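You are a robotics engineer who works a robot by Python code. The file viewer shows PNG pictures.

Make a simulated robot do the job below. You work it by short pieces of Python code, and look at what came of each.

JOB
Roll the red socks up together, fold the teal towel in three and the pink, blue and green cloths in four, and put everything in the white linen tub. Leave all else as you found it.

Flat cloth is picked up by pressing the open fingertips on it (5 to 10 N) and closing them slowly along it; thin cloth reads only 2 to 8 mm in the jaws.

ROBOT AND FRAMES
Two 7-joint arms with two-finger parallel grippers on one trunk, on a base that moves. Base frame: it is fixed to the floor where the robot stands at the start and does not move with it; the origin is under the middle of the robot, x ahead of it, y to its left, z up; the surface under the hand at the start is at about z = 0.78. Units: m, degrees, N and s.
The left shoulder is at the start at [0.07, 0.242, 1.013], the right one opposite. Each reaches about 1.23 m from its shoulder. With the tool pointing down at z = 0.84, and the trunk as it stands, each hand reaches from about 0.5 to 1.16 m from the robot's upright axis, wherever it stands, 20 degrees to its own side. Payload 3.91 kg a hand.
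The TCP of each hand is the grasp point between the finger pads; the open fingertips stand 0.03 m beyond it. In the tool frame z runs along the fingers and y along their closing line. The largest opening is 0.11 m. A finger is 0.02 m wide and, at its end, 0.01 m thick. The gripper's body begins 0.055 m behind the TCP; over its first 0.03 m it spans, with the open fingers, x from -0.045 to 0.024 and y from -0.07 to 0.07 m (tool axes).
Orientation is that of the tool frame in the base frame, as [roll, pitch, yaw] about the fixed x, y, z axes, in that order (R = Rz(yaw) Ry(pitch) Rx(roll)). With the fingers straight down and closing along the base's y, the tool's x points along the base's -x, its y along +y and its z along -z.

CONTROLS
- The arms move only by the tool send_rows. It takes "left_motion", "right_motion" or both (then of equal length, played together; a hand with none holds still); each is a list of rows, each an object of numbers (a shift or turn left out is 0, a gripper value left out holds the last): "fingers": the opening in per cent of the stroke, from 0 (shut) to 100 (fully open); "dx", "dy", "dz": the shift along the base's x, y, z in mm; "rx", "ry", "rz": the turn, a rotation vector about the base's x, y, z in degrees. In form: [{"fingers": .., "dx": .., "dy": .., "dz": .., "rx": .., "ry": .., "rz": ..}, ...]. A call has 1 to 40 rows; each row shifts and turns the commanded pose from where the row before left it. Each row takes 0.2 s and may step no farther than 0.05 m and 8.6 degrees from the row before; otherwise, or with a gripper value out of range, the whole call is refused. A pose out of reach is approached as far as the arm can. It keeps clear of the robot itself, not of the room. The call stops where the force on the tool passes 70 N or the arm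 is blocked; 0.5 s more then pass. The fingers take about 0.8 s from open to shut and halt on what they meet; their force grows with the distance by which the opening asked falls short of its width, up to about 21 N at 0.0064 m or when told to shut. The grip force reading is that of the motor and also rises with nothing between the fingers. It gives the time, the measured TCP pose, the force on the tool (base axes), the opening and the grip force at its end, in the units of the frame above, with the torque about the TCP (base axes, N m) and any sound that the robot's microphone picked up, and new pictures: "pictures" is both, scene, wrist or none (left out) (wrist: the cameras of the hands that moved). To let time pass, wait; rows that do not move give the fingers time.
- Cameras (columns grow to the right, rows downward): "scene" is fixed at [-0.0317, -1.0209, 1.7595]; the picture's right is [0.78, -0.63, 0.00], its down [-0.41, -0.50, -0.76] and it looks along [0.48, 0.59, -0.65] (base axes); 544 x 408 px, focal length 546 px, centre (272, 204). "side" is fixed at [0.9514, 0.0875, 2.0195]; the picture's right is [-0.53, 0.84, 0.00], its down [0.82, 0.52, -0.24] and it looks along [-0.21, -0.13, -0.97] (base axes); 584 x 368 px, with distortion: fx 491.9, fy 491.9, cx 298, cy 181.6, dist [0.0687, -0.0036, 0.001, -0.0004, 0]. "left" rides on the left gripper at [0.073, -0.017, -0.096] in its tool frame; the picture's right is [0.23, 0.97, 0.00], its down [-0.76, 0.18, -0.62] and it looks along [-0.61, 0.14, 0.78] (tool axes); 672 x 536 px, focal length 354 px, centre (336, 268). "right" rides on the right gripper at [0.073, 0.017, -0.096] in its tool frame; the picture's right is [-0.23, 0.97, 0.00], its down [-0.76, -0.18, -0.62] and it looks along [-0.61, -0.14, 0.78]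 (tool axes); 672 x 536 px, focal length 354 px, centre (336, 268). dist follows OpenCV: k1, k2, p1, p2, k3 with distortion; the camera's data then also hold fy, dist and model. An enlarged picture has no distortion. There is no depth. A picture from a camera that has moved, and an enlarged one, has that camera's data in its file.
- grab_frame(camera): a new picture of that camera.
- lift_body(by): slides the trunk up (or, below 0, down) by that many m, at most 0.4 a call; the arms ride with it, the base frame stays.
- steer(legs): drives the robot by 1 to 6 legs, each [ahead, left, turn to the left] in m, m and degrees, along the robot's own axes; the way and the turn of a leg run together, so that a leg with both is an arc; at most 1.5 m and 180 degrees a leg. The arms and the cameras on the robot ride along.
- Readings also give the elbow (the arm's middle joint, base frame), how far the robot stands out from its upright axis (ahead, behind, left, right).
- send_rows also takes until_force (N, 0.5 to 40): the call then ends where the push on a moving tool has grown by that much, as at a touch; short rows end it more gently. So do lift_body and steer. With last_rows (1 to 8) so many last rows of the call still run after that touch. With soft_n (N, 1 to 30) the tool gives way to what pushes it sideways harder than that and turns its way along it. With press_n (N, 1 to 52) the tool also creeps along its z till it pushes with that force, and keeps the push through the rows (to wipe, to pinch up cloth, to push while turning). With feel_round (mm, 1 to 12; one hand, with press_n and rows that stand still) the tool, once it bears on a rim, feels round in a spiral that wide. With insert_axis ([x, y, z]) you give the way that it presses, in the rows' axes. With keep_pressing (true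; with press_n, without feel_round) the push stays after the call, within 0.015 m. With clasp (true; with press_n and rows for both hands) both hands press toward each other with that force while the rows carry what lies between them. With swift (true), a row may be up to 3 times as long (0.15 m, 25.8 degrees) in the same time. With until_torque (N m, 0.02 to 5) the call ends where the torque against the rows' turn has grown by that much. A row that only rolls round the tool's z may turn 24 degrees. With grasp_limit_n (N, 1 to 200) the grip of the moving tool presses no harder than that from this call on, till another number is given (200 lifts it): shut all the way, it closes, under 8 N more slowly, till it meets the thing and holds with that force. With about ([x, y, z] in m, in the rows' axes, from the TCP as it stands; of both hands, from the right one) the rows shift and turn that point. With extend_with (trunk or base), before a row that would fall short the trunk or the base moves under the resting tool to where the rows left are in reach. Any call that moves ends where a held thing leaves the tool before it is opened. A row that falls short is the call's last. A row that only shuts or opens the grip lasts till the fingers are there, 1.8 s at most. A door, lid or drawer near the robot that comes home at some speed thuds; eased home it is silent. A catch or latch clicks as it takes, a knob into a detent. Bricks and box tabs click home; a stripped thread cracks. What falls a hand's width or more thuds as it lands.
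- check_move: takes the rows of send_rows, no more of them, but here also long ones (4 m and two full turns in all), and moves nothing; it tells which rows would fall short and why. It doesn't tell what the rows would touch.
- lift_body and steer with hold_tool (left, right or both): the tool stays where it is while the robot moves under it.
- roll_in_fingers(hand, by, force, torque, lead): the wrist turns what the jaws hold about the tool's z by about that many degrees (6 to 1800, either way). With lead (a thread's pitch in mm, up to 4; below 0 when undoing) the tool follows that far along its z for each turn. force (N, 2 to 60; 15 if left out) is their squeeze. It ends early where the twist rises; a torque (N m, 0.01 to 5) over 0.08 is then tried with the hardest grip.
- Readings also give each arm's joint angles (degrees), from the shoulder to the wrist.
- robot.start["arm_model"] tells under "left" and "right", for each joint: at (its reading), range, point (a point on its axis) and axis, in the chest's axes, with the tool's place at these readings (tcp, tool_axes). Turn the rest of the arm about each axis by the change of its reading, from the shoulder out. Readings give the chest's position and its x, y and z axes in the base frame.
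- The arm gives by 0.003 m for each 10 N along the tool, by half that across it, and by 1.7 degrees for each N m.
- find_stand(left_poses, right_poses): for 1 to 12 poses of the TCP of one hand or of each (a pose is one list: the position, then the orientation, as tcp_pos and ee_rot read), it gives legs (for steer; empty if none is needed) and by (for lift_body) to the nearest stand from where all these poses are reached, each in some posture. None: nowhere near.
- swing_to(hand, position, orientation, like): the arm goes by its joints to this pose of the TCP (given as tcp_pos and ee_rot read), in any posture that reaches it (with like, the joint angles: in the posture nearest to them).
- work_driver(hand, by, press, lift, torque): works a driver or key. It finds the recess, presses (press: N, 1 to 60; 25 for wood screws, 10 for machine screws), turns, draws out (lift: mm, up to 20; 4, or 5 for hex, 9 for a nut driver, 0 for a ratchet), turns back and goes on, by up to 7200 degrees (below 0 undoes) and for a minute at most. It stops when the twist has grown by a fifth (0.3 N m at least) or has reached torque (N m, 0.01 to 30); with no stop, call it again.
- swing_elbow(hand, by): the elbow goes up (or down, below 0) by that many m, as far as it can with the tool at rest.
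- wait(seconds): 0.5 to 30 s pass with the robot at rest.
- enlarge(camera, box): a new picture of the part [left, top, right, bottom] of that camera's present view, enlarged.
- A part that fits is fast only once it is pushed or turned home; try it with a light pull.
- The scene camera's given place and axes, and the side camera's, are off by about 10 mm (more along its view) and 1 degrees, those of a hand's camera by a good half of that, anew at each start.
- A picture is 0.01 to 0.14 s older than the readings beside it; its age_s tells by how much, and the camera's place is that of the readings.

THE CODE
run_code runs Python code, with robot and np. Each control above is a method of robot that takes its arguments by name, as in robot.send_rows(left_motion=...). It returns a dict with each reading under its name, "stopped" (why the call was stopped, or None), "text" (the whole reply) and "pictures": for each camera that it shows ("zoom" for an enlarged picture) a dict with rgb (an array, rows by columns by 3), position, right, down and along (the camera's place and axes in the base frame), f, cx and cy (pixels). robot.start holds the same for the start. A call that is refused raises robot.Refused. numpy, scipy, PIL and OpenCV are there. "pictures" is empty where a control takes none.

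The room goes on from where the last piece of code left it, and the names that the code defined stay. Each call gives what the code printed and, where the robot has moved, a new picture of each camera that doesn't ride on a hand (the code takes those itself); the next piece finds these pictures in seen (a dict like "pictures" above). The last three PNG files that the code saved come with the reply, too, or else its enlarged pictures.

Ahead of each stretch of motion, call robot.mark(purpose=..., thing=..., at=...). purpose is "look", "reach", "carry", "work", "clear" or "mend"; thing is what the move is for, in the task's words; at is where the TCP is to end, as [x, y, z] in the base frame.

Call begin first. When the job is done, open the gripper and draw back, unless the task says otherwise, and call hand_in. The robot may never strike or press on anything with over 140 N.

Request:
begin()

```text
The code runs in /workdir/runs/start0.
time: 0.0
left_tcp_pos: [0.6519, 0.6027, 1.0173]
left_ee_rot: [180.0, 0.0, 180.0]
left_contact_force: [0.0, 0.0, 0.0]
left_moment: [0.0, 0.0, 0.0]
left_opening: 0.1099
left_grip_force: 0.0
left_joint angles: [138.4, 77.8, -123.6, 103.4, 102.1, -101.1, 23.9]
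left_elbow: [0.182, 0.764, 1.108]
right_tcp_pos: [0.7315, -0.1044, 1.0205]
right_ee_rot: [180.0, 0.0, -179.9]
right_contact_force: [0.0, 0.0, 0.0]
right_moment: [0.0, 0.0, 0.0]
right_opening: 0.1099
right_grip_force: 0.0
right_joint angles: [107.3, 38.4, -90.0, 104.6, -74.4, 96.7, -113.0]
right_elbow: [0.497, -0.549, 1.146]
trunk travel left (down, up): [-0.458, 0.482]
robot x, y, heading: [0.0011, 0.0002, 0.1]
stands out: [0.79, 0.27, 0.85, 0.62]
chest position: [0.0084, 0.0027, 1.0125]
chest axes: [[1.0, -0.0002, -0.0083], [0.0001, 1.0, -0.0027], [0.0083, 0.0027, 1.0]]
at 0 s; pictures: scene, side
```

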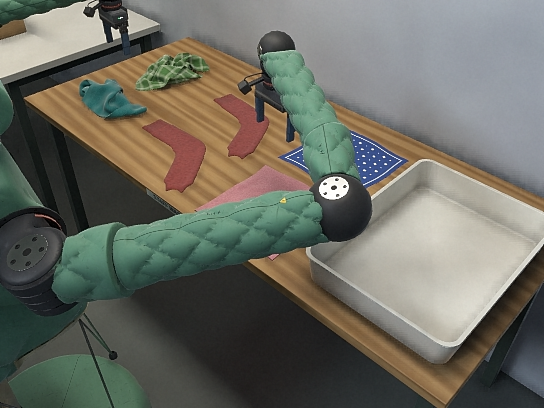

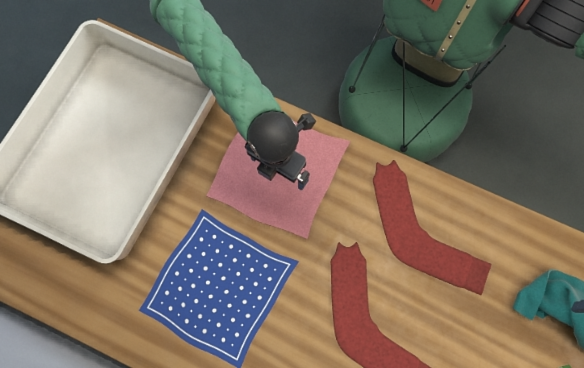

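```python
import numpy as np, cv2, json
from PIL import Image
print(robot.start.keys())
for k,v in robot.start.items():
    if k not in ('pictures','text'): print(k, v)
for c,p in robot.start['pictures'].items():
    print(c, {k:(v if k!='rgb' else v.shape) for k,v in p.items()})
P={}
for c in ['left','right','scene','side']:
    r=robot.grab_frame(camera=c)
    P[c]=r['pictures'][c]
    print(c, {k:(v if k!='rgb' else v.shape) for k,v in P[c].items()})
Image.fromarray(P['left']['rgb']).save('l.png')
Image.fromarray(P['right']['rgb']).save('r.png')
Image.fromarray(P['scene']['rgb']).resize((1632,1224),Image.LANCZOS).save('s.png')
```

```text
dict_keys(['stopped', 'text', 'time', 'left_tcp_pos', 'left_ee_rot', 'left_contact_force', 'left_moment', 'left_opening', 'left_grip_force', 'left_joint angles', 'left_elbow', 'right_tcp_pos', 'right_ee_rot', 'right_contact_force', 'right_moment', 'right_opening', 'right_grip_force', 'right_joint angles', 'right_elbow', 'trunk travel left (down, up)', 'robot x, y, heading', 'stands out', 'chest position', 'chest axes', 'pictures', 'arm_model'])
stopped None
time 0.0
left_tcp_pos [0.6519, 0.6027, 1.0173]
left_ee_rot [180.0, 0.0, 180.0]
left_contact_force [0.0, 0.0, 0.0]
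left_moment [0.0, 0.0, 0.0]
left_opening 0.1099
left_grip_force 0.0
left_joint angles [138.4, 77.8, -123.6, 103.4, 102.1, -101.1, 23.9]
left_elbow [0.182, 0.764, 1.108]
right_tcp_pos [0.7315, -0.1044, 1.0205]
right_ee_rot [180.0, 0.0, -179.9]
right_contact_force [0.0, 0.0, 0.0]
right_moment [0.0, 0.0, 0.0]
right_opening 0.1099
right_grip_force 0.0
right_joint angles [107.3, 38.4, -90.0, 104.6, -74.4, 96.7, -113.0]
right_elbow [0.497, -0.549, 1.146]
trunk travel left (down, up) [-0.458, 0.482]
robot x, y, heading [0.0011, 0.0002, 0.1]
stands out [0.79, 0.27, 0.85, 0.62]
chest position [0.0084, 0.0027, 1.0125]
chest axes [[1.0, -0.0002, -0.0083], [0.0001, 1.0, -0.0027], [0.0083, 0.0027, 1.0]]
arm_model {'left': {'at': [138.45, 77.75, -123.61, 103.37, 102.07, -101.13, 23.86], 'range': [[-66.0, 170.0], [-23.0, 147.0], [-147.0, 147.0], [2.0, 144.0], [-164.0, 164.0], [-115.0, 115.0], [-172.0, 172.0]], 'point': [[0.0615, 0.1531, 0.0017], [0.0615, 0.2398, 0.0019], [0.0842, 0.3982, 0.0283], [0.1723, 0.7614, 0.0991], [0.3283, 0.7315, 0.1398], [0.6317, 0.5963, 0.2094], [0.6326, 0.5966, 0.1544]], 'axis': [[0.0, -1.0, -0.0027], [-0.7539, -0.0018, 0.657], [-0.1394, -0.9768, -0.1626], [0.2724, 0.12, -0.9547], [-0.894, 0.3985, -0.205], [-0.4049, -0.9143, -0.0115], [-0.0158, -0.0055, 0.9999]], 'slides': [False, False, False, False, False, False, False], 'tcp': [0.6347, 0.5973, 0.0195], 'tool_axes': [[-0.9999, 0.0006, -0.0158], [0.0005, 1.0, 0.0055], [0.0158, 0.0055, -0.9999]]}, 'right': {'at': [107.33, 38.37, -89.96, 104.55, -74.43, 96.68, -113.02], 'range': [[-66.0, 170.0], [-23.0, 147.0], [-147.0, 147.0], [2.0, 144.0], [-164.0, 164.0], [-115.0, 115.0], [-172.0, 172.0]], 'point': [[0.0616, -0.1586, 0.0008], [0.0616, -0.2452, 0.0006], [0.1827, -0.3461, 0.0392], [0.4872, -0.5522, 0.1365],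 [0.5809, -0.4211, 0.1671], [0.7113, -0.1107, 0.2101], [0.7122, -0.1105, 0.1551]], 'axis': [[0.0, -1.0, -0.0027], [0.3058, 0.0026, -0.9521], [0.7464, -0.6214, 0.2381], [-0.3063, -0.0032, 0.9519], [0.3842, 0.9145, 0.1267], [-0.9212, 0.3889, -0.0131], [0.0162, 0.0046, -0.9999]], 'slides': [False, False, False, False, False, False, False], 'tcp': [0.7144, -0.1098, 0.0201], 'tool_axes': [[-0.9999, -0.0023, -0.0162], [-0.0024, 1.0, 0.0046], [0.0162, 0.0046, -0.9999]]}}
scene {'position': array([-0.0317, -1.0209,  1.7595]), 'right': array([ 0.7773, -0.6291,  0.    ]), 'down': array([-0.4082, -0.5043, -0.7609]), 'along': array([ 0.4787,  0.5914, -0.6489]), 'f': 546.4, 'cx': 272.0, 'cy': 204.0, 'age_s': 0.025, 'rgb': (408, 544, 3)}
right {'position': array([ 0.6595, -0.0877,  1.1165]), 'right': array([ 0.2261,  0.9741, -0.0026]), 'down': array([ 0.7612, -0.175 ,  0.6245]), 'along': array([ 0.6079, -0.1432, -0.7811]), 'f': 354.5, 'cx': 336.0, 'cy': 268.0, 'age_s': 0.02, 'rgb': (536, 672, 3)}
left {'position': array([0.5791, 0.5871, 1.1133]), 'right': array([-0.2256,  0.9742, -0.002 ]), 'down': array([0.7615, 0.1776, 0.6234]), 'along': array([ 0.6076,  0.1391, -0.782 ]), 'f': 354.5, 'cx': 336.0, 'cy': 268.0, 'age_s': 0.033, 'rgb': (536, 672, 3)}
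side {'position': array([0.9514, 0.0875, 2.0195]), 'right': array([-0.5348,  0.845 ,  0.    ]), 'down': array([ 0.8192,  0.5185, -0.2449]), 'along': array([-0.2069, -0.131 , -0.9695]), 'f': 491.9, 'cx': 298.0, 'cy': 181.6, 'fy': 491.9, 'dist': array([ 0.0687, -0.0036,  0.001 , -0.0004,  0.    ]), 'model': 'radial', 'age_s': 0.027, 'rgb': (368, 584, 3)}
left {'position': array([0.5791, 0.5871, 1.1133]), 'right': array([-0.2256,  0.9742, -0.002 ]), 'down': array([0.7615, 0.1776, 0.6234]), 'along': array([ 0.6076,  0.1391, -0.782 ]), 'f': 354.5, 'cx': 336.0, 'cy': 268.0, 'age_s': 0.033, 'rgb': (536, 672, 3)}
right {'position': array([ 0.6595, -0.0877,  1.1165]), 'right': array([ 0.2261,  0.9741, -0.0026]), 'down': array([ 0.7612, -0.175 ,  0.6245]), 'along': array([ 0.6079, -0.1432, -0.7811]), 'f': 354.5, 'cx': 336.0, 'cy': 268.0, 'age_s': 0.02, 'rgb': (536, 672, 3)}
scene {'position': array([-0.0317, -1.0209,  1.7595]), 'right': array([ 0.7773, -0.6291,  0.    ]), 'down': array([-0.4082, -0.5043, -0.7609]), 'along': array([ 0.4787,  0.5914, -0.6489]), 'f': 546.4, 'cx': 272.0, 'cy': 204.0, 'age_s': 0.025, 'rgb': (408, 544, 3)}
side {'position': array([0.9514, 0.0875, 2.0195]), 'right': array([-0.5348,  0.845 ,  0.    ]), 'down': array([ 0.8192,  0.5185, -0.2449]), 'along': array([-0.2069, -0.131 , -0.9695]), 'f': 491.9, 'cx': 298.0, 'cy': 181.6, 'fy': 491.9, 'dist': array([ 0.0687, -0.0036,  0.001 , -0.0004,  0.    ]), 'model': 'radial', 'age_s': 0.027, 'rgb': (368, 584, 3)}
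at 0 s; pictures: l.png, r.png, s.png
```

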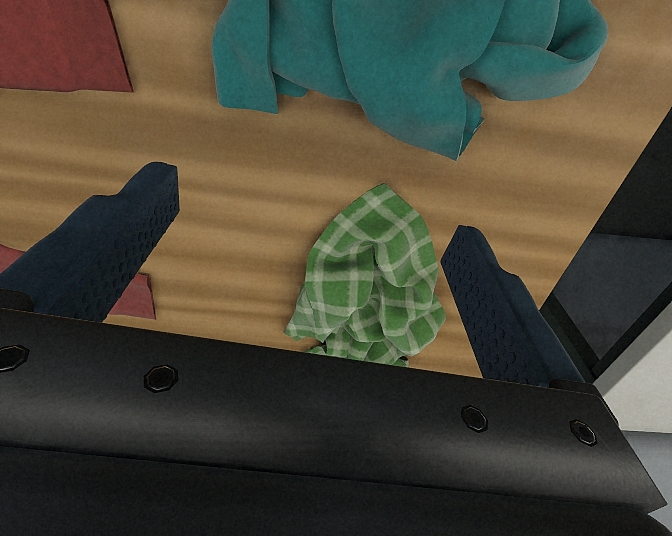

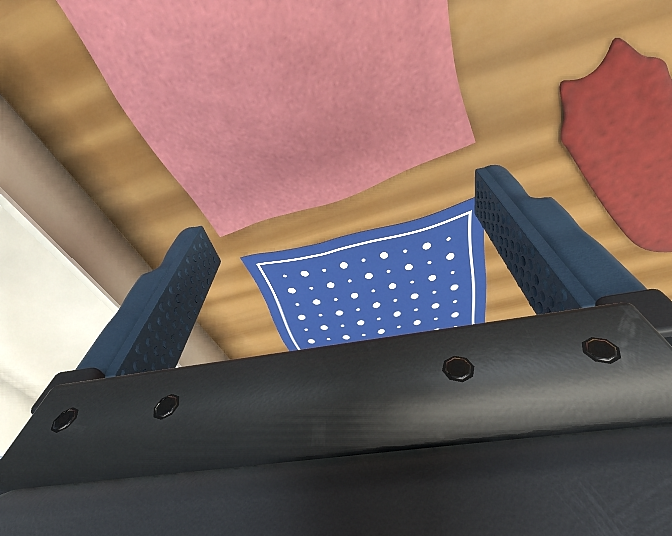

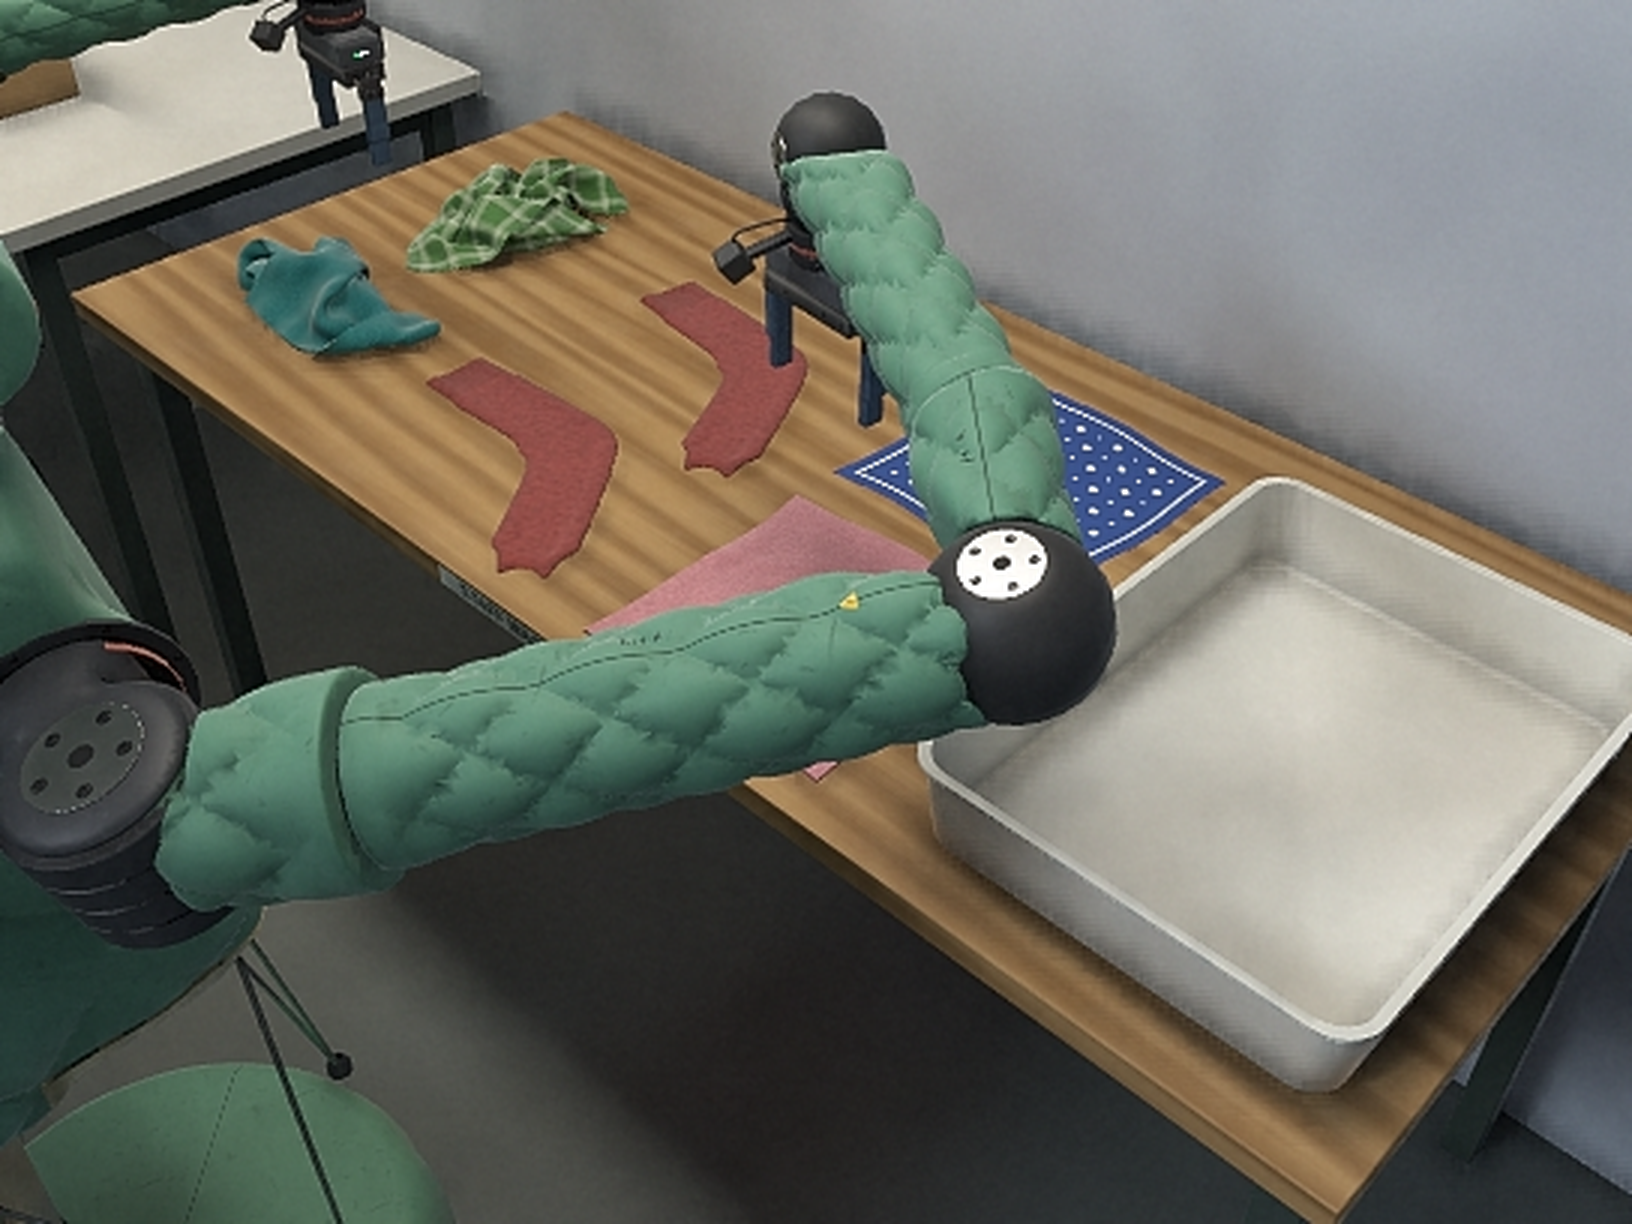

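```python
from scipy.spatial.transform import Rotation as Rot
ZT=0.78
def proj(cam,X):
    X=np.asarray(X,float); d=X-cam['position']
    z=d@cam['along']; x=(d@cam['right'])/z; y=(d@cam['down'])/z
    if 'dist' in cam and cam.get('dist') is not None:
        k1,k2,p1,p2,k3=cam['dist']; r2=x*x+y*y; s=1+k1*r2+k2*r2**2+k3*r2**3
        x,y=x*s+2*p1*x*y+p2*(r2+2*x*x), y*s+p1*(r2+2*y*y)+2*p2*x*y
    u=cam['cx']+cam['f']*x; v=cam['cy']+cam.get('fy',cam['f'])*y
    return np.stack([u,v],-1), z
def ray(cam,u,v):
    x=(u-cam['cx'])/cam['f']; y=(v-cam['cy'])/cam.get('fy',cam['f'])
    if 'dist' in cam and cam.get('dist') is not None:
        k1,k2,p1,p2,k3=cam['dist']; x0,y0=x,y
        for i in range(10):
            r2=x*x+y*y; s=1+k1*r2+k2*r2**2+k3*r2**3
            x,y=(x0-2*p1*x*y-p2*(r2+2*x*x))/s,(y0-p1*(r2+2*y*y)-2*p2*x*y)/s
    d=cam['along']+x*cam['right']+y*cam['down']
    return d/np.linalg.norm(d)
def onz(cam,u,v,z=None):
    z=ZT if z is None else z
    d=ray(cam,u,v); t=(z-cam['position'][2])/d[2]
    return cam['position']+t*d
def tri(obs):
    A=np.zeros((3,3)); b=np.zeros(3)
    for cam,u,v in obs:
        d=ray(cam,u,v); M=np.eye(3)-np.outer(d,d); A+=M; b+=M@cam['position']
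    X=np.linalg.solve(A,b)
    return X,[np.round(proj(c,X)[0]-[u,v],1) for c,u,v in obs]
def ortho(cam,xr=(0.35,1.25),yr=(-0.95,0.95),res=0.0012,z=None,grid=0.1,fn=None,pts=None):
    # picture: up=+x, left=+y
    z=ZT if z is None else z
    xs=np.arange(xr[1],xr[0],-res); ys=np.arange(yr[1],yr[0],-res)
    YY,XX=np.meshgrid(ys,xs); X=np.stack([XX,YY,np.full_like(XX,z)],-1)
    uv,zz=proj(cam,X); uv[zz<0.01]=-100
    im=cv2.remap(cam['rgb'],(uv[...,0]-0.5).astype(np.float32),(uv[...,1]-0.5).astype(np.float32),cv2.INTER_CUBIC)
    im=np.ascontiguousarray(im)
    if grid:
        ov=im.copy()
        for gx in np.arange(np.ceil(xr[0]/grid)*grid,xr[1],grid):
            r=int(round((xr[1]-gx)/res)); cv2.line(ov,(0,r),(im.shape[1],r),(255,255,0),1)
        for gy in np.arange(np.ceil(yr[0]/grid)*grid,yr[1],grid):
            c=int(round((yr[1]-gy)/res)); cv2.line(ov,(c,0),(c,im.shape[0]),(255,255,0),1)
        im=cv2.addWeighted(ov,0.35,im,0.65,0)
        for gx in np.arange(np.ceil(xr[0]/grid)*grid,xr[1],grid):
            r=int(round((xr[1]-gx)/res)); cv2.putText(im,'%.2f'%gx,(2,r-2),0,0.45,(255,255,255),1)
        for gy in np.arange(np.ceil(yr[0]/grid)*grid,yr[1],grid):
            c=int(round((yr[1]-gy)/res)); cv2.putText(im,'%.2f'%gy,(c+2,12),0,0.45,(255,255,255),1)
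    if pts is not None:
        for p in pts: cv2.circle(im,(int(round((yr[1]-p[1])/res)),int(round((xr[1]-p[0])/res))),4,(255,0,255),1)
    if fn: Image.fromarray(im).save(fn)
    return im
ortho(P['side'],fn='a.png',xr=(0.3,1.3),yr=(-1.0,1.0));ortho(P['scene'],fn='b.png',xr=(0.3,1.3),yr=(-1.0,1.0))
a=ortho(P['left'],xr=(0.3,1.3),yr=(0.2,1.0)); b=ortho(P['right'],xr=(0.3,1.3),yr=(-1.0,0.2))
Image.fromarray(np.hstack([a,b])).save('c.png')
```

```text
at 0 s; pictures: a.png, b.png, c.png
```

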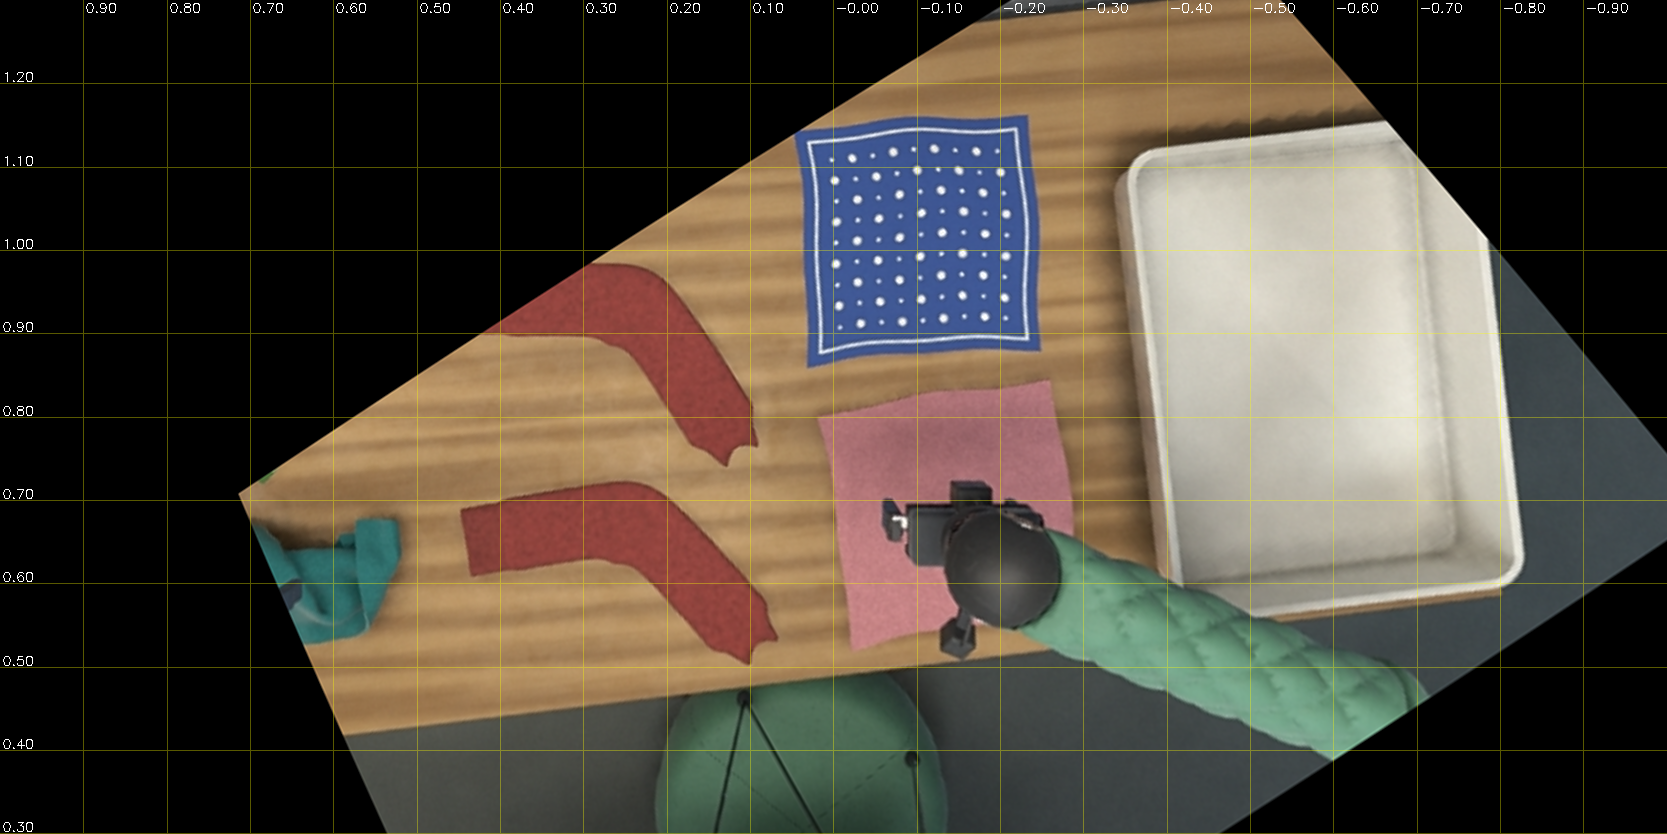

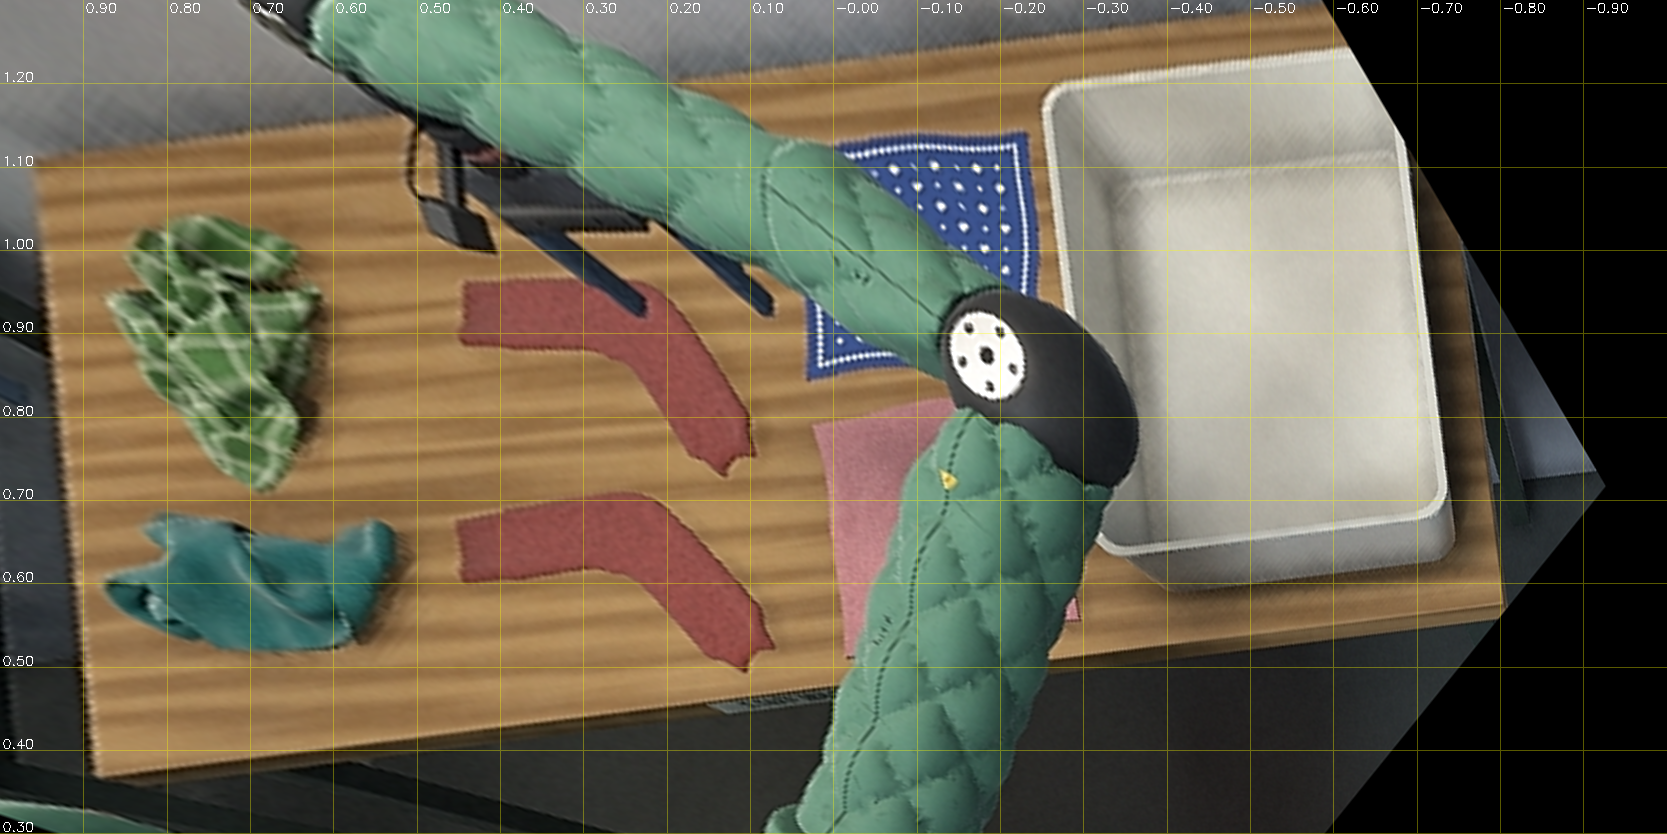

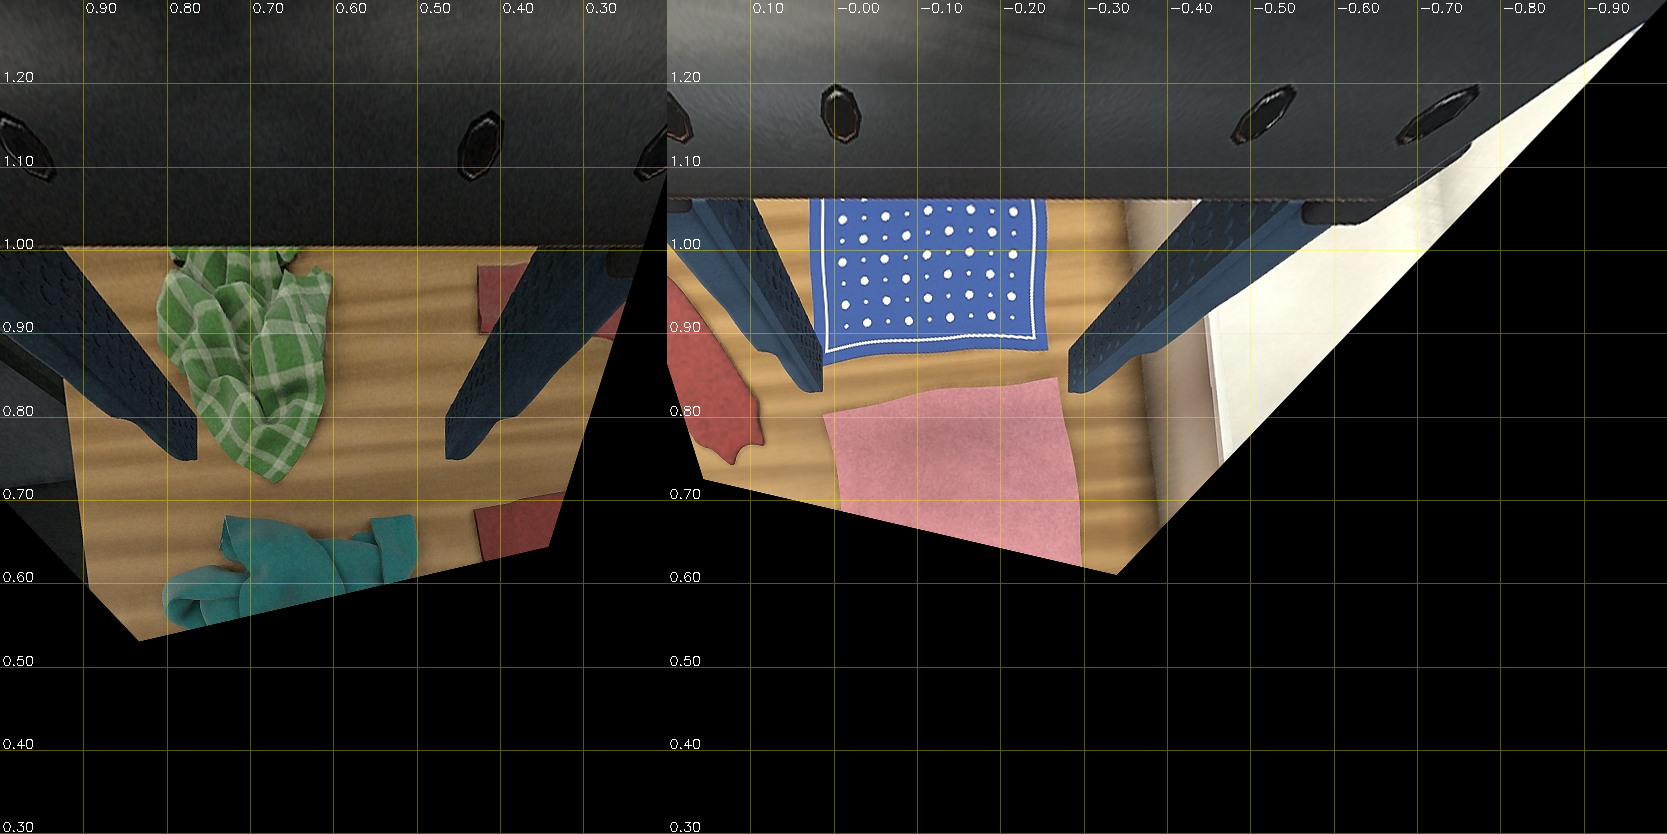

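```python
def zoom(cam,box,fn=None):
    r=robot.enlarge(camera=cam,box=list(map(int,box))); p=r['pictures']['zoom']
    if fn: Image.fromarray(p['rgb']).save(fn)
    return p
z1=zoom('scene',[65,40,225,140],'a.png'); print(z1['rgb'].shape,z1['f'],z1['cx'],z1['cy'])
z2=zoom('left',[190,0,630,380],'b.png'); print(z2['rgb'].shape)
z3=zoom('side',[320,140,584,368],'c.png'); print(z3['rgb'].shape)
```

```text
(408, 544, 3) 1857.6 703.8 591.6
(536, 672, 3)
(372, 584, 3)
at 0 s; pictures: a.png, b.png, c.png
```

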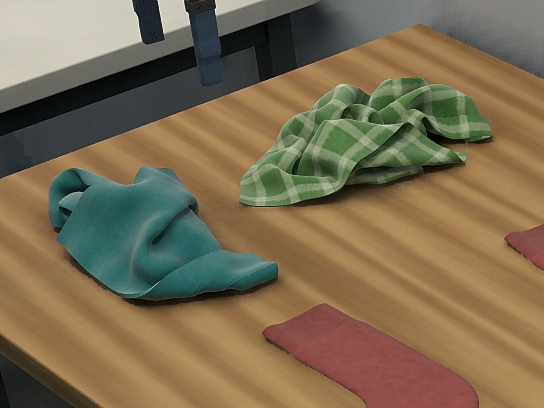

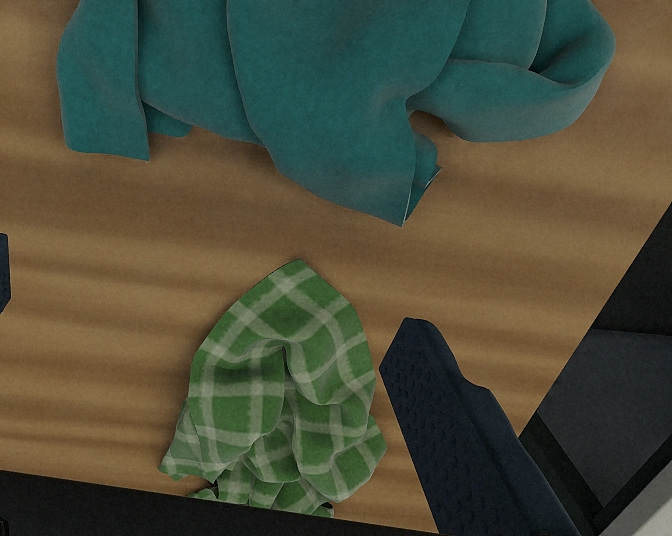

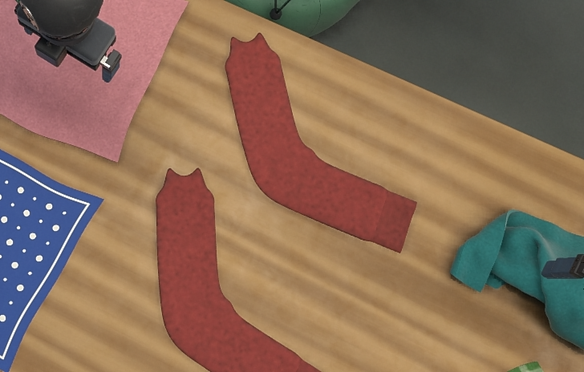

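```python
z1=zoom('scene',[70,65,160,130]); z2=zoom('scene',[130,40,220,105]); z3=zoom('scene',[140,135,230,200]); z4=zoom('scene',[195,90,285,160])
im=np.vstack([np.hstack([z1['rgb'],z2['rgb']]),np.hstack([z3['rgb'],z4['rgb']])])
Image.fromarray(im).resize((1632,1224),Image.LANCZOS).save('a.png')
z5=zoom('right',[530,20,672,270],'b.png')
z6=zoom('side',[490,250,584,350],'c.png')
```

```text
at 0 s; pictures: a.png, b.png, c.png
```

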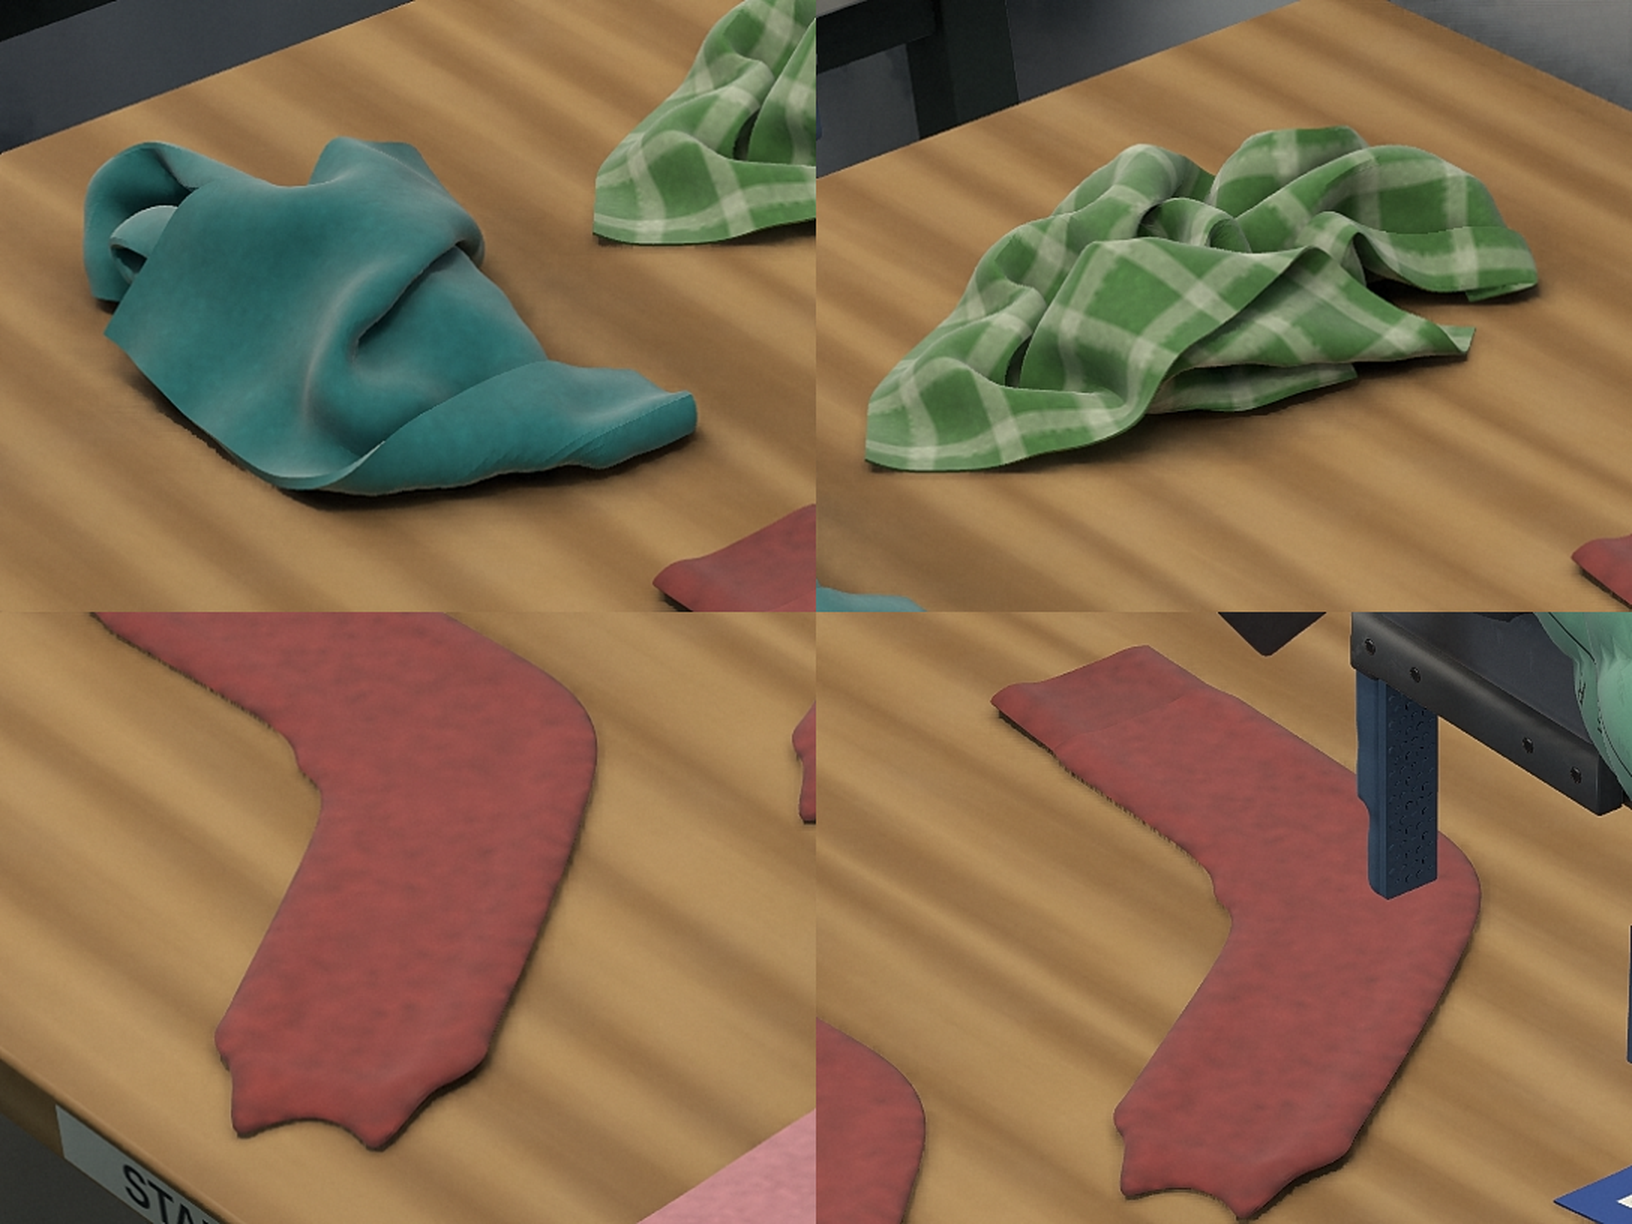

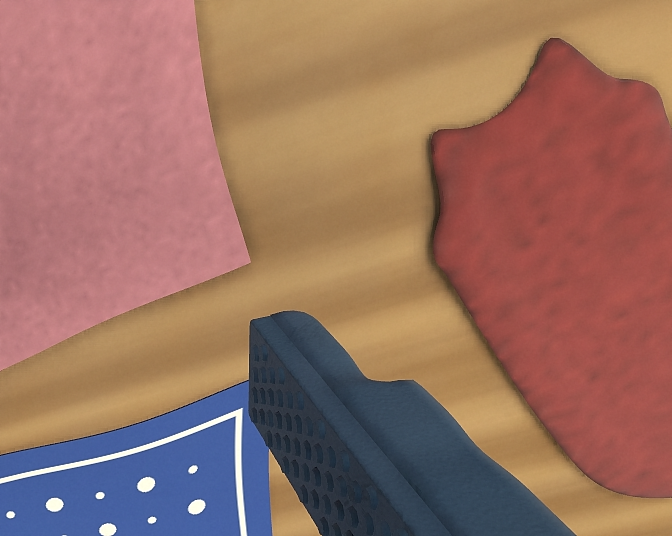

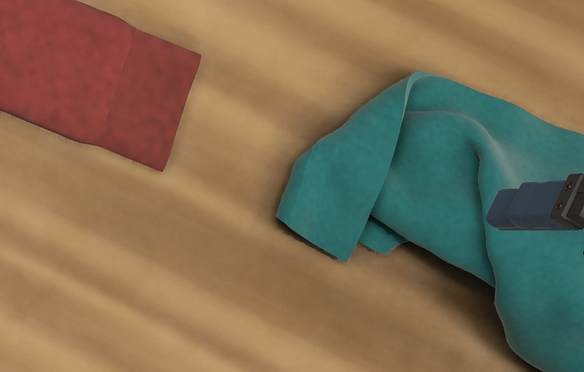

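```python
import time
def Rm(e): return Rot.from_euler('xyz',e,degrees=True).as_matrix()
S=robot.start
def tipmodel(pos,R,op):
    pts=[]
    for s in (-1,1):
        for x in (-0.01,0.01):
            for y in (op/2,op/2+0.01):
                pts.append(pos+R@np.array([x,s*y,0.03]))
    return np.array(pts)
def draw(cam,pts,scale=1,col=(255,0,255),im=None):
    if im is None: im=cv2.resize(cam['rgb'],None,fx=scale,fy=scale,interpolation=cv2.INTER_CUBIC)
    uv,_=proj(cam,np.array(pts))
    for u,v in uv: cv2.circle(im,(int(round(u*scale-0.5)),int(round(v*scale-0.5))),2,col,-1)
    return im
TL=tipmodel(np.array(S['left_tcp_pos']),Rm(S['left_ee_rot']),0.11)
TR=tipmodel(np.array(S['right_tcp_pos']),Rm(S['right_ee_rot']),0.11)
ims=[]
for c,T in (('left',TL),('right',TR)):
    uv,_=proj(P[c],T); print(c,np.round(uv,1).tolist())
    for k in (0,4):
        m=uv[k:k+4].mean(0); z=zoom(c,[m[0]-56,m[1]-45,m[0]+56,m[1]+45]); ims.append(draw(z,T))
Image.fromarray(np.vstack([np.hstack(ims[:2]),np.hstack(ims[2:])])).save('a.png')
ims=[]
for c,T in (('scene',TL),('scene',TR),('side',TL),('side',TR)):
    uv,_=proj(P[c],T); print(c,np.round(uv,1).tolist())
    m=uv.mean(0); H,W=P[c]['rgb'].shape[:2]; m=np.clip(m,[46,35],[W-46,H-35])
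    z=zoom(c,[m[0]-45,m[1]-34,m[0]+45,m[1]+34]); im=draw(z,T); o=np.zeros((408,584,3),np.uint8); o[:im.shape[0],:im.shape[1]]=im[:408,:584]; ims.append(o)
Image.fromarray(np.vstack([np.hstack(ims[:2]),np.hstack(ims[2:])])).save('b.png')
```

```text
left [[195.5, 212.4], [169.8, 207.4], [194.7, 166.1], [166.6, 160.1], [448.5, 261.4], [469.1, 265.4], [468.7, 224.0], [490.8, 228.7]]
right [[222.1, 259.8], [201.6, 263.8], [201.7, 222.3], [179.6, 227.0], [475.5, 210.8], [501.4, 205.7], [476.1, 164.1], [504.4, 158.1]]
scene [[133.1, 53.0], [134.6, 54.1], [127.5, 54.7], [128.9, 55.8], [117.3, 41.8], [115.9, 40.8], [111.8, 43.4], [110.5, 42.4]]
scene [[295.4, 138.6], [298.0, 140.3], [289.4, 141.4], [292.0, 143.2], [268.1, 120.6], [265.8, 119.0], [262.2, 123.1], [259.8, 121.6]]
side [[571.8, 309.8], [567.0, 307.0], [576.0, 301.1], [571.2, 298.2], [626.5, 342.5], [631.7, 345.6], [630.6, 333.4], [635.8, 336.5]]
side [[253.8, 159.6], [250.0, 157.3], [258.8, 152.2], [255.0, 149.9], [296.4, 185.8], [300.4, 188.2], [301.4, 178.2], [305.3, 180.6]]
at 0 s; pictures: a.png, b.png
```

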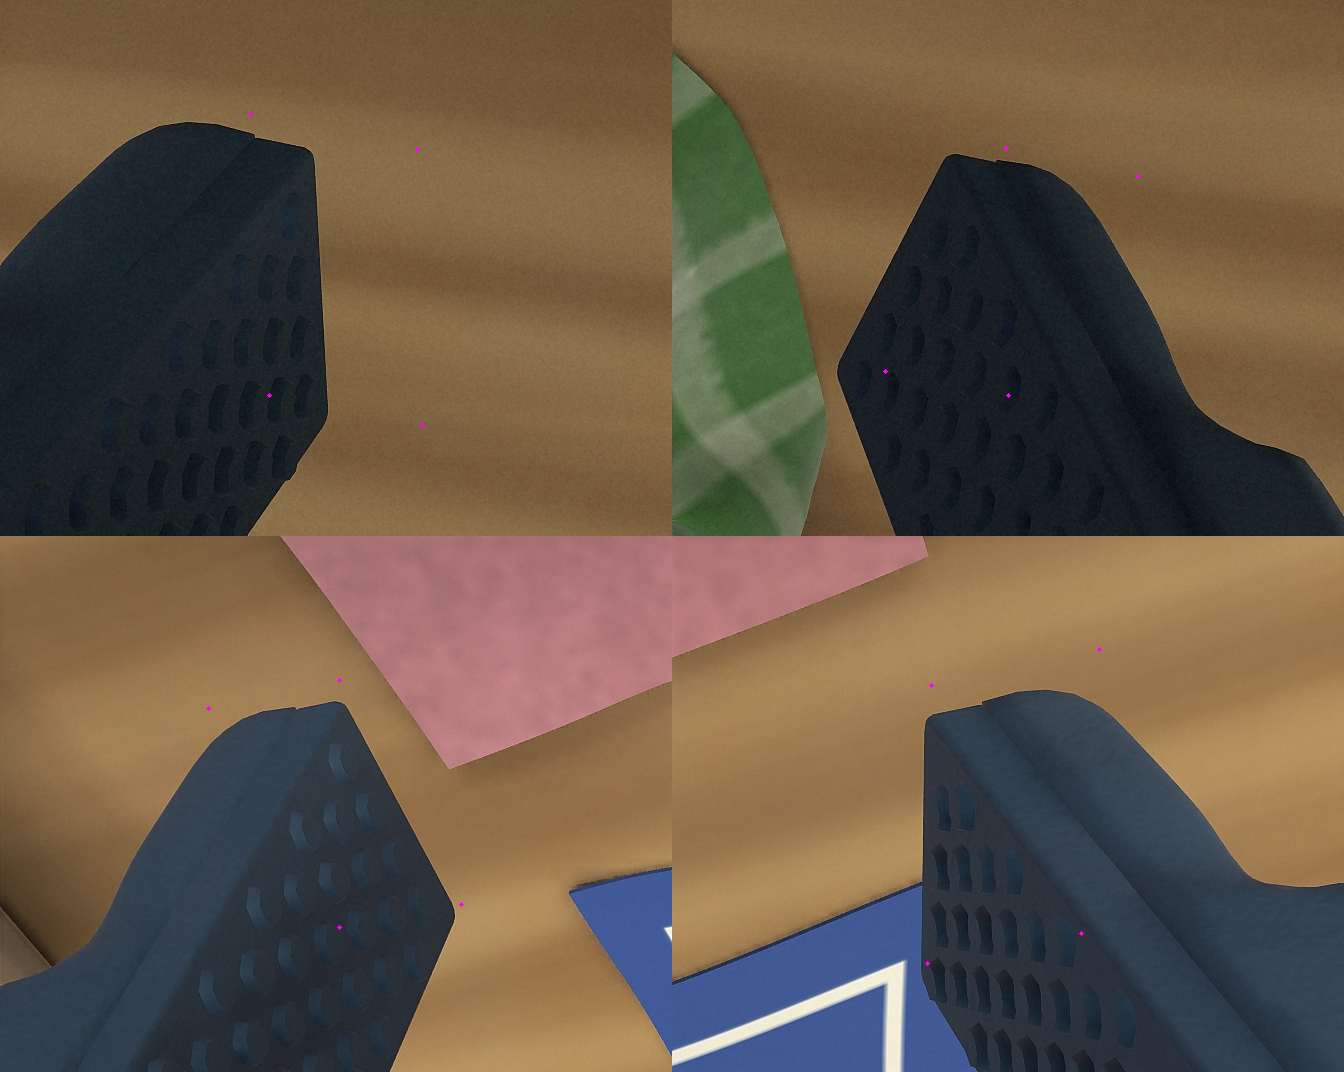

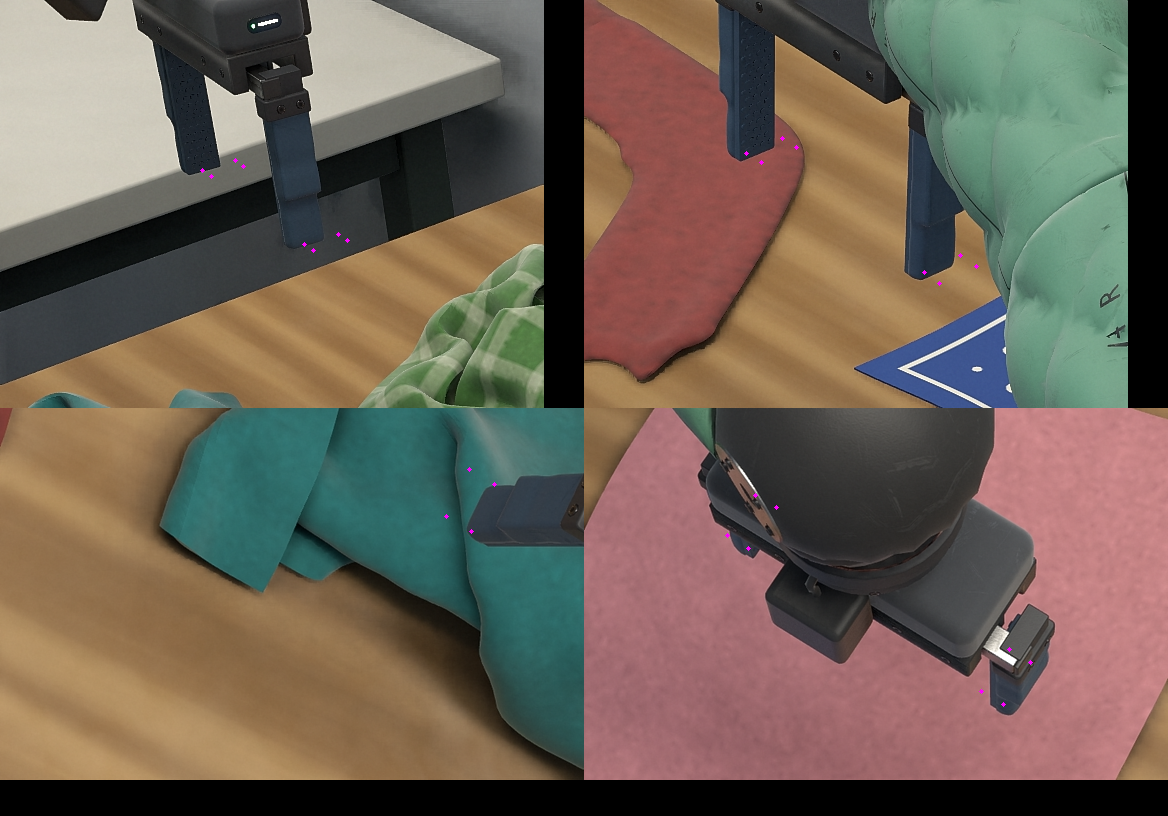

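```python
def cmask(im,col):
    hsv=cv2.cvtColor(cv2.GaussianBlur(im,(3,3),0),cv2.COLOR_RGB2HSV).astype(int); h,s,v=hsv[...,0],hsv[...,1],hsv[...,2]
    if col=='red': return ((h<7)|(h>170))&(s>105)&(v>35)
    if col=='pink': return ((h<4)|(h>160))&(s>45)&(v>90)
    if col=='blue': return (h>104)&(h<122)&(s>100)&(v>95)
    if col=='teal': return (h>80)&(h<100)&(s>100)
    if col=='green': return (h>30)&(h<70)&(s>40)
def findcorner(cname,cam,X,dirn,col,rad=0.03,z=None):
    uv,zz=proj(cam,np.array([X[0],X[1],ZT])); H,W=cam['rgb'].shape[:2]
    w,h=W/12,H/12
    if cname in('left','right'): w,h=W/10,H/10
    m=np.clip(uv,[w,h],[W-w,H-h])
    zc=zoom(cname,[m[0]-w,m[1]-h,m[0]+w,m[1]+h])
    mk=cv2.morphologyEx(cmask(zc['rgb'],col).astype(np.uint8),cv2.MORPH_OPEN,np.ones((3,3),np.uint8))
    vs,us=np.nonzero(mk)
    d=zc['along']+((us+.5-zc['cx'])/zc['f'])[:,None]*zc['right']+((vs+.5-zc['cy'])/zc['f'])[:,None]*zc['down']
    t=(ZT-zc['position'][2])/d[:,2]; Q=zc['position']+t[:,None]*d
    ok=np.linalg.norm(Q[:,:2]-np.array(X[:2]),axis=1)<rad
    sc=np.where(ok,Q[:,:2]@np.array(dirn),-9); i=np.argmax(sc)
    crop=cv2.circle(zc['rgb'].copy(),(int(us[i]),int(vs[i])),3,(0,255,0),1)
    crop=cv2.copyMakeBorder(crop,60,60,60,60,cv2.BORDER_CONSTANT)[vs[i]:vs[i]+120,us[i]:us[i]+120]
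    return Q[i],crop
feats={
 'bNL':((0.86,0.03),(-1,1),'blue',['side','scene']),
 'bNR':((0.88,-0.248),(-1,-1),'blue',['side','right']),
 'bFR':((1.15,-0.232),(1,-1),'blue',['side','scene']),
 'pFL':((0.80,0.018),(1,1),'pink',['side','scene','right']),
 'pFR':((0.845,-0.262),(1,-1),'pink',['side','right']),
 'pNL':((0.52,-0.02),(-1,1),'pink',['side','scene']),
 'At1':((0.53,0.07),(-0.2,-1),'red',['side','scene']),
 'At2':((0.50,0.103),(-1,-0.2),'red',['side','scene']),
 'Bt1':((0.762,0.09),(-0.3,-1),'red',['side','scene','right']),
 'Bt2':((0.738,0.128),(-1,0),'red',['side','scene','right']),
 'Ac1':((0.685,0.44),(1,1),'red',['side','scene','left']),
 'Ac2':((0.605,0.44),(-1,1),'red',['side','scene']),
 'Bc1':((0.97,0.435),(1,1),'red',['scene','left']),
 'Bc2':((0.892,0.435),(-1,1),'red',['scene','left']),
}
OBS=[];crops=[]
for n,(X,d,col,cams) in feats.items():
    for c in cams:
        Q,cr=findcorner(c,P[c],X,d,col); uv,_=proj(P[c],Q); OBS.append((n,c,uv)); 
        cv2.putText(cr,n+c,(2,12),0,0.45,(255,255,255),1); crops.append(cr); print(n,c,np.round(Q[:2],4))
while len(crops)%8: crops.append(np.zeros_like(crops[0]))
Image.fromarray(np.vstack([np.hstack(crops[i:i+8]) for i in range(0,len(crops),8)])).resize((1440,180*len(crops)//8)).save('a.png')
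```

```text
bNL side [0.8591 0.0308]
bNL scene [0.8454 0.0314]
bNR side [ 0.8805 -0.2487]
bNR right [ 0.8811 -0.2566]
bFR side [ 1.1623 -0.2327]
bFR scene [ 1.1414 -0.2306]
pFL side [0.7997 0.0187]
pFL scene [0.7897 0.0222]
pFL right [0.8026 0.0134]
pFR side [ 0.8449 -0.2587]
pFR right [ 0.8476 -0.2675]
pNL side [ 0.519  -0.0219]
pNL scene [ 0.5125 -0.0149]
At1 side [0.5342 0.0676]
At1 scene [0.5239 0.071 ]
At2 side [0.5032 0.1014]
At2 scene [0.4933 0.1045]
Bt1 side [0.7653 0.0914]
Bt1 scene [0.7541 0.0929]
Bt1 right [0.7671 0.0837]
Bt2 side [0.7415 0.1293]
Bt2 scene [0.729  0.1312]
Bt2 right [0.7423 0.1212]
Ac1 side [0.6891 0.4472]
Ac1 scene [0.6758 0.45  ]
Ac1 left [0.689  0.4322]
Ac2 side [0.609  0.4342]
Ac2 scene [0.6029 0.4437]
Bc1 scene [0.9607 0.4413]
Bc1 left [0.9811 0.4274]
Bc2 scene [0.8888 0.4457]
Bc2 left [0.9028 0.4256]
at 0 s; pictures: a.png
```

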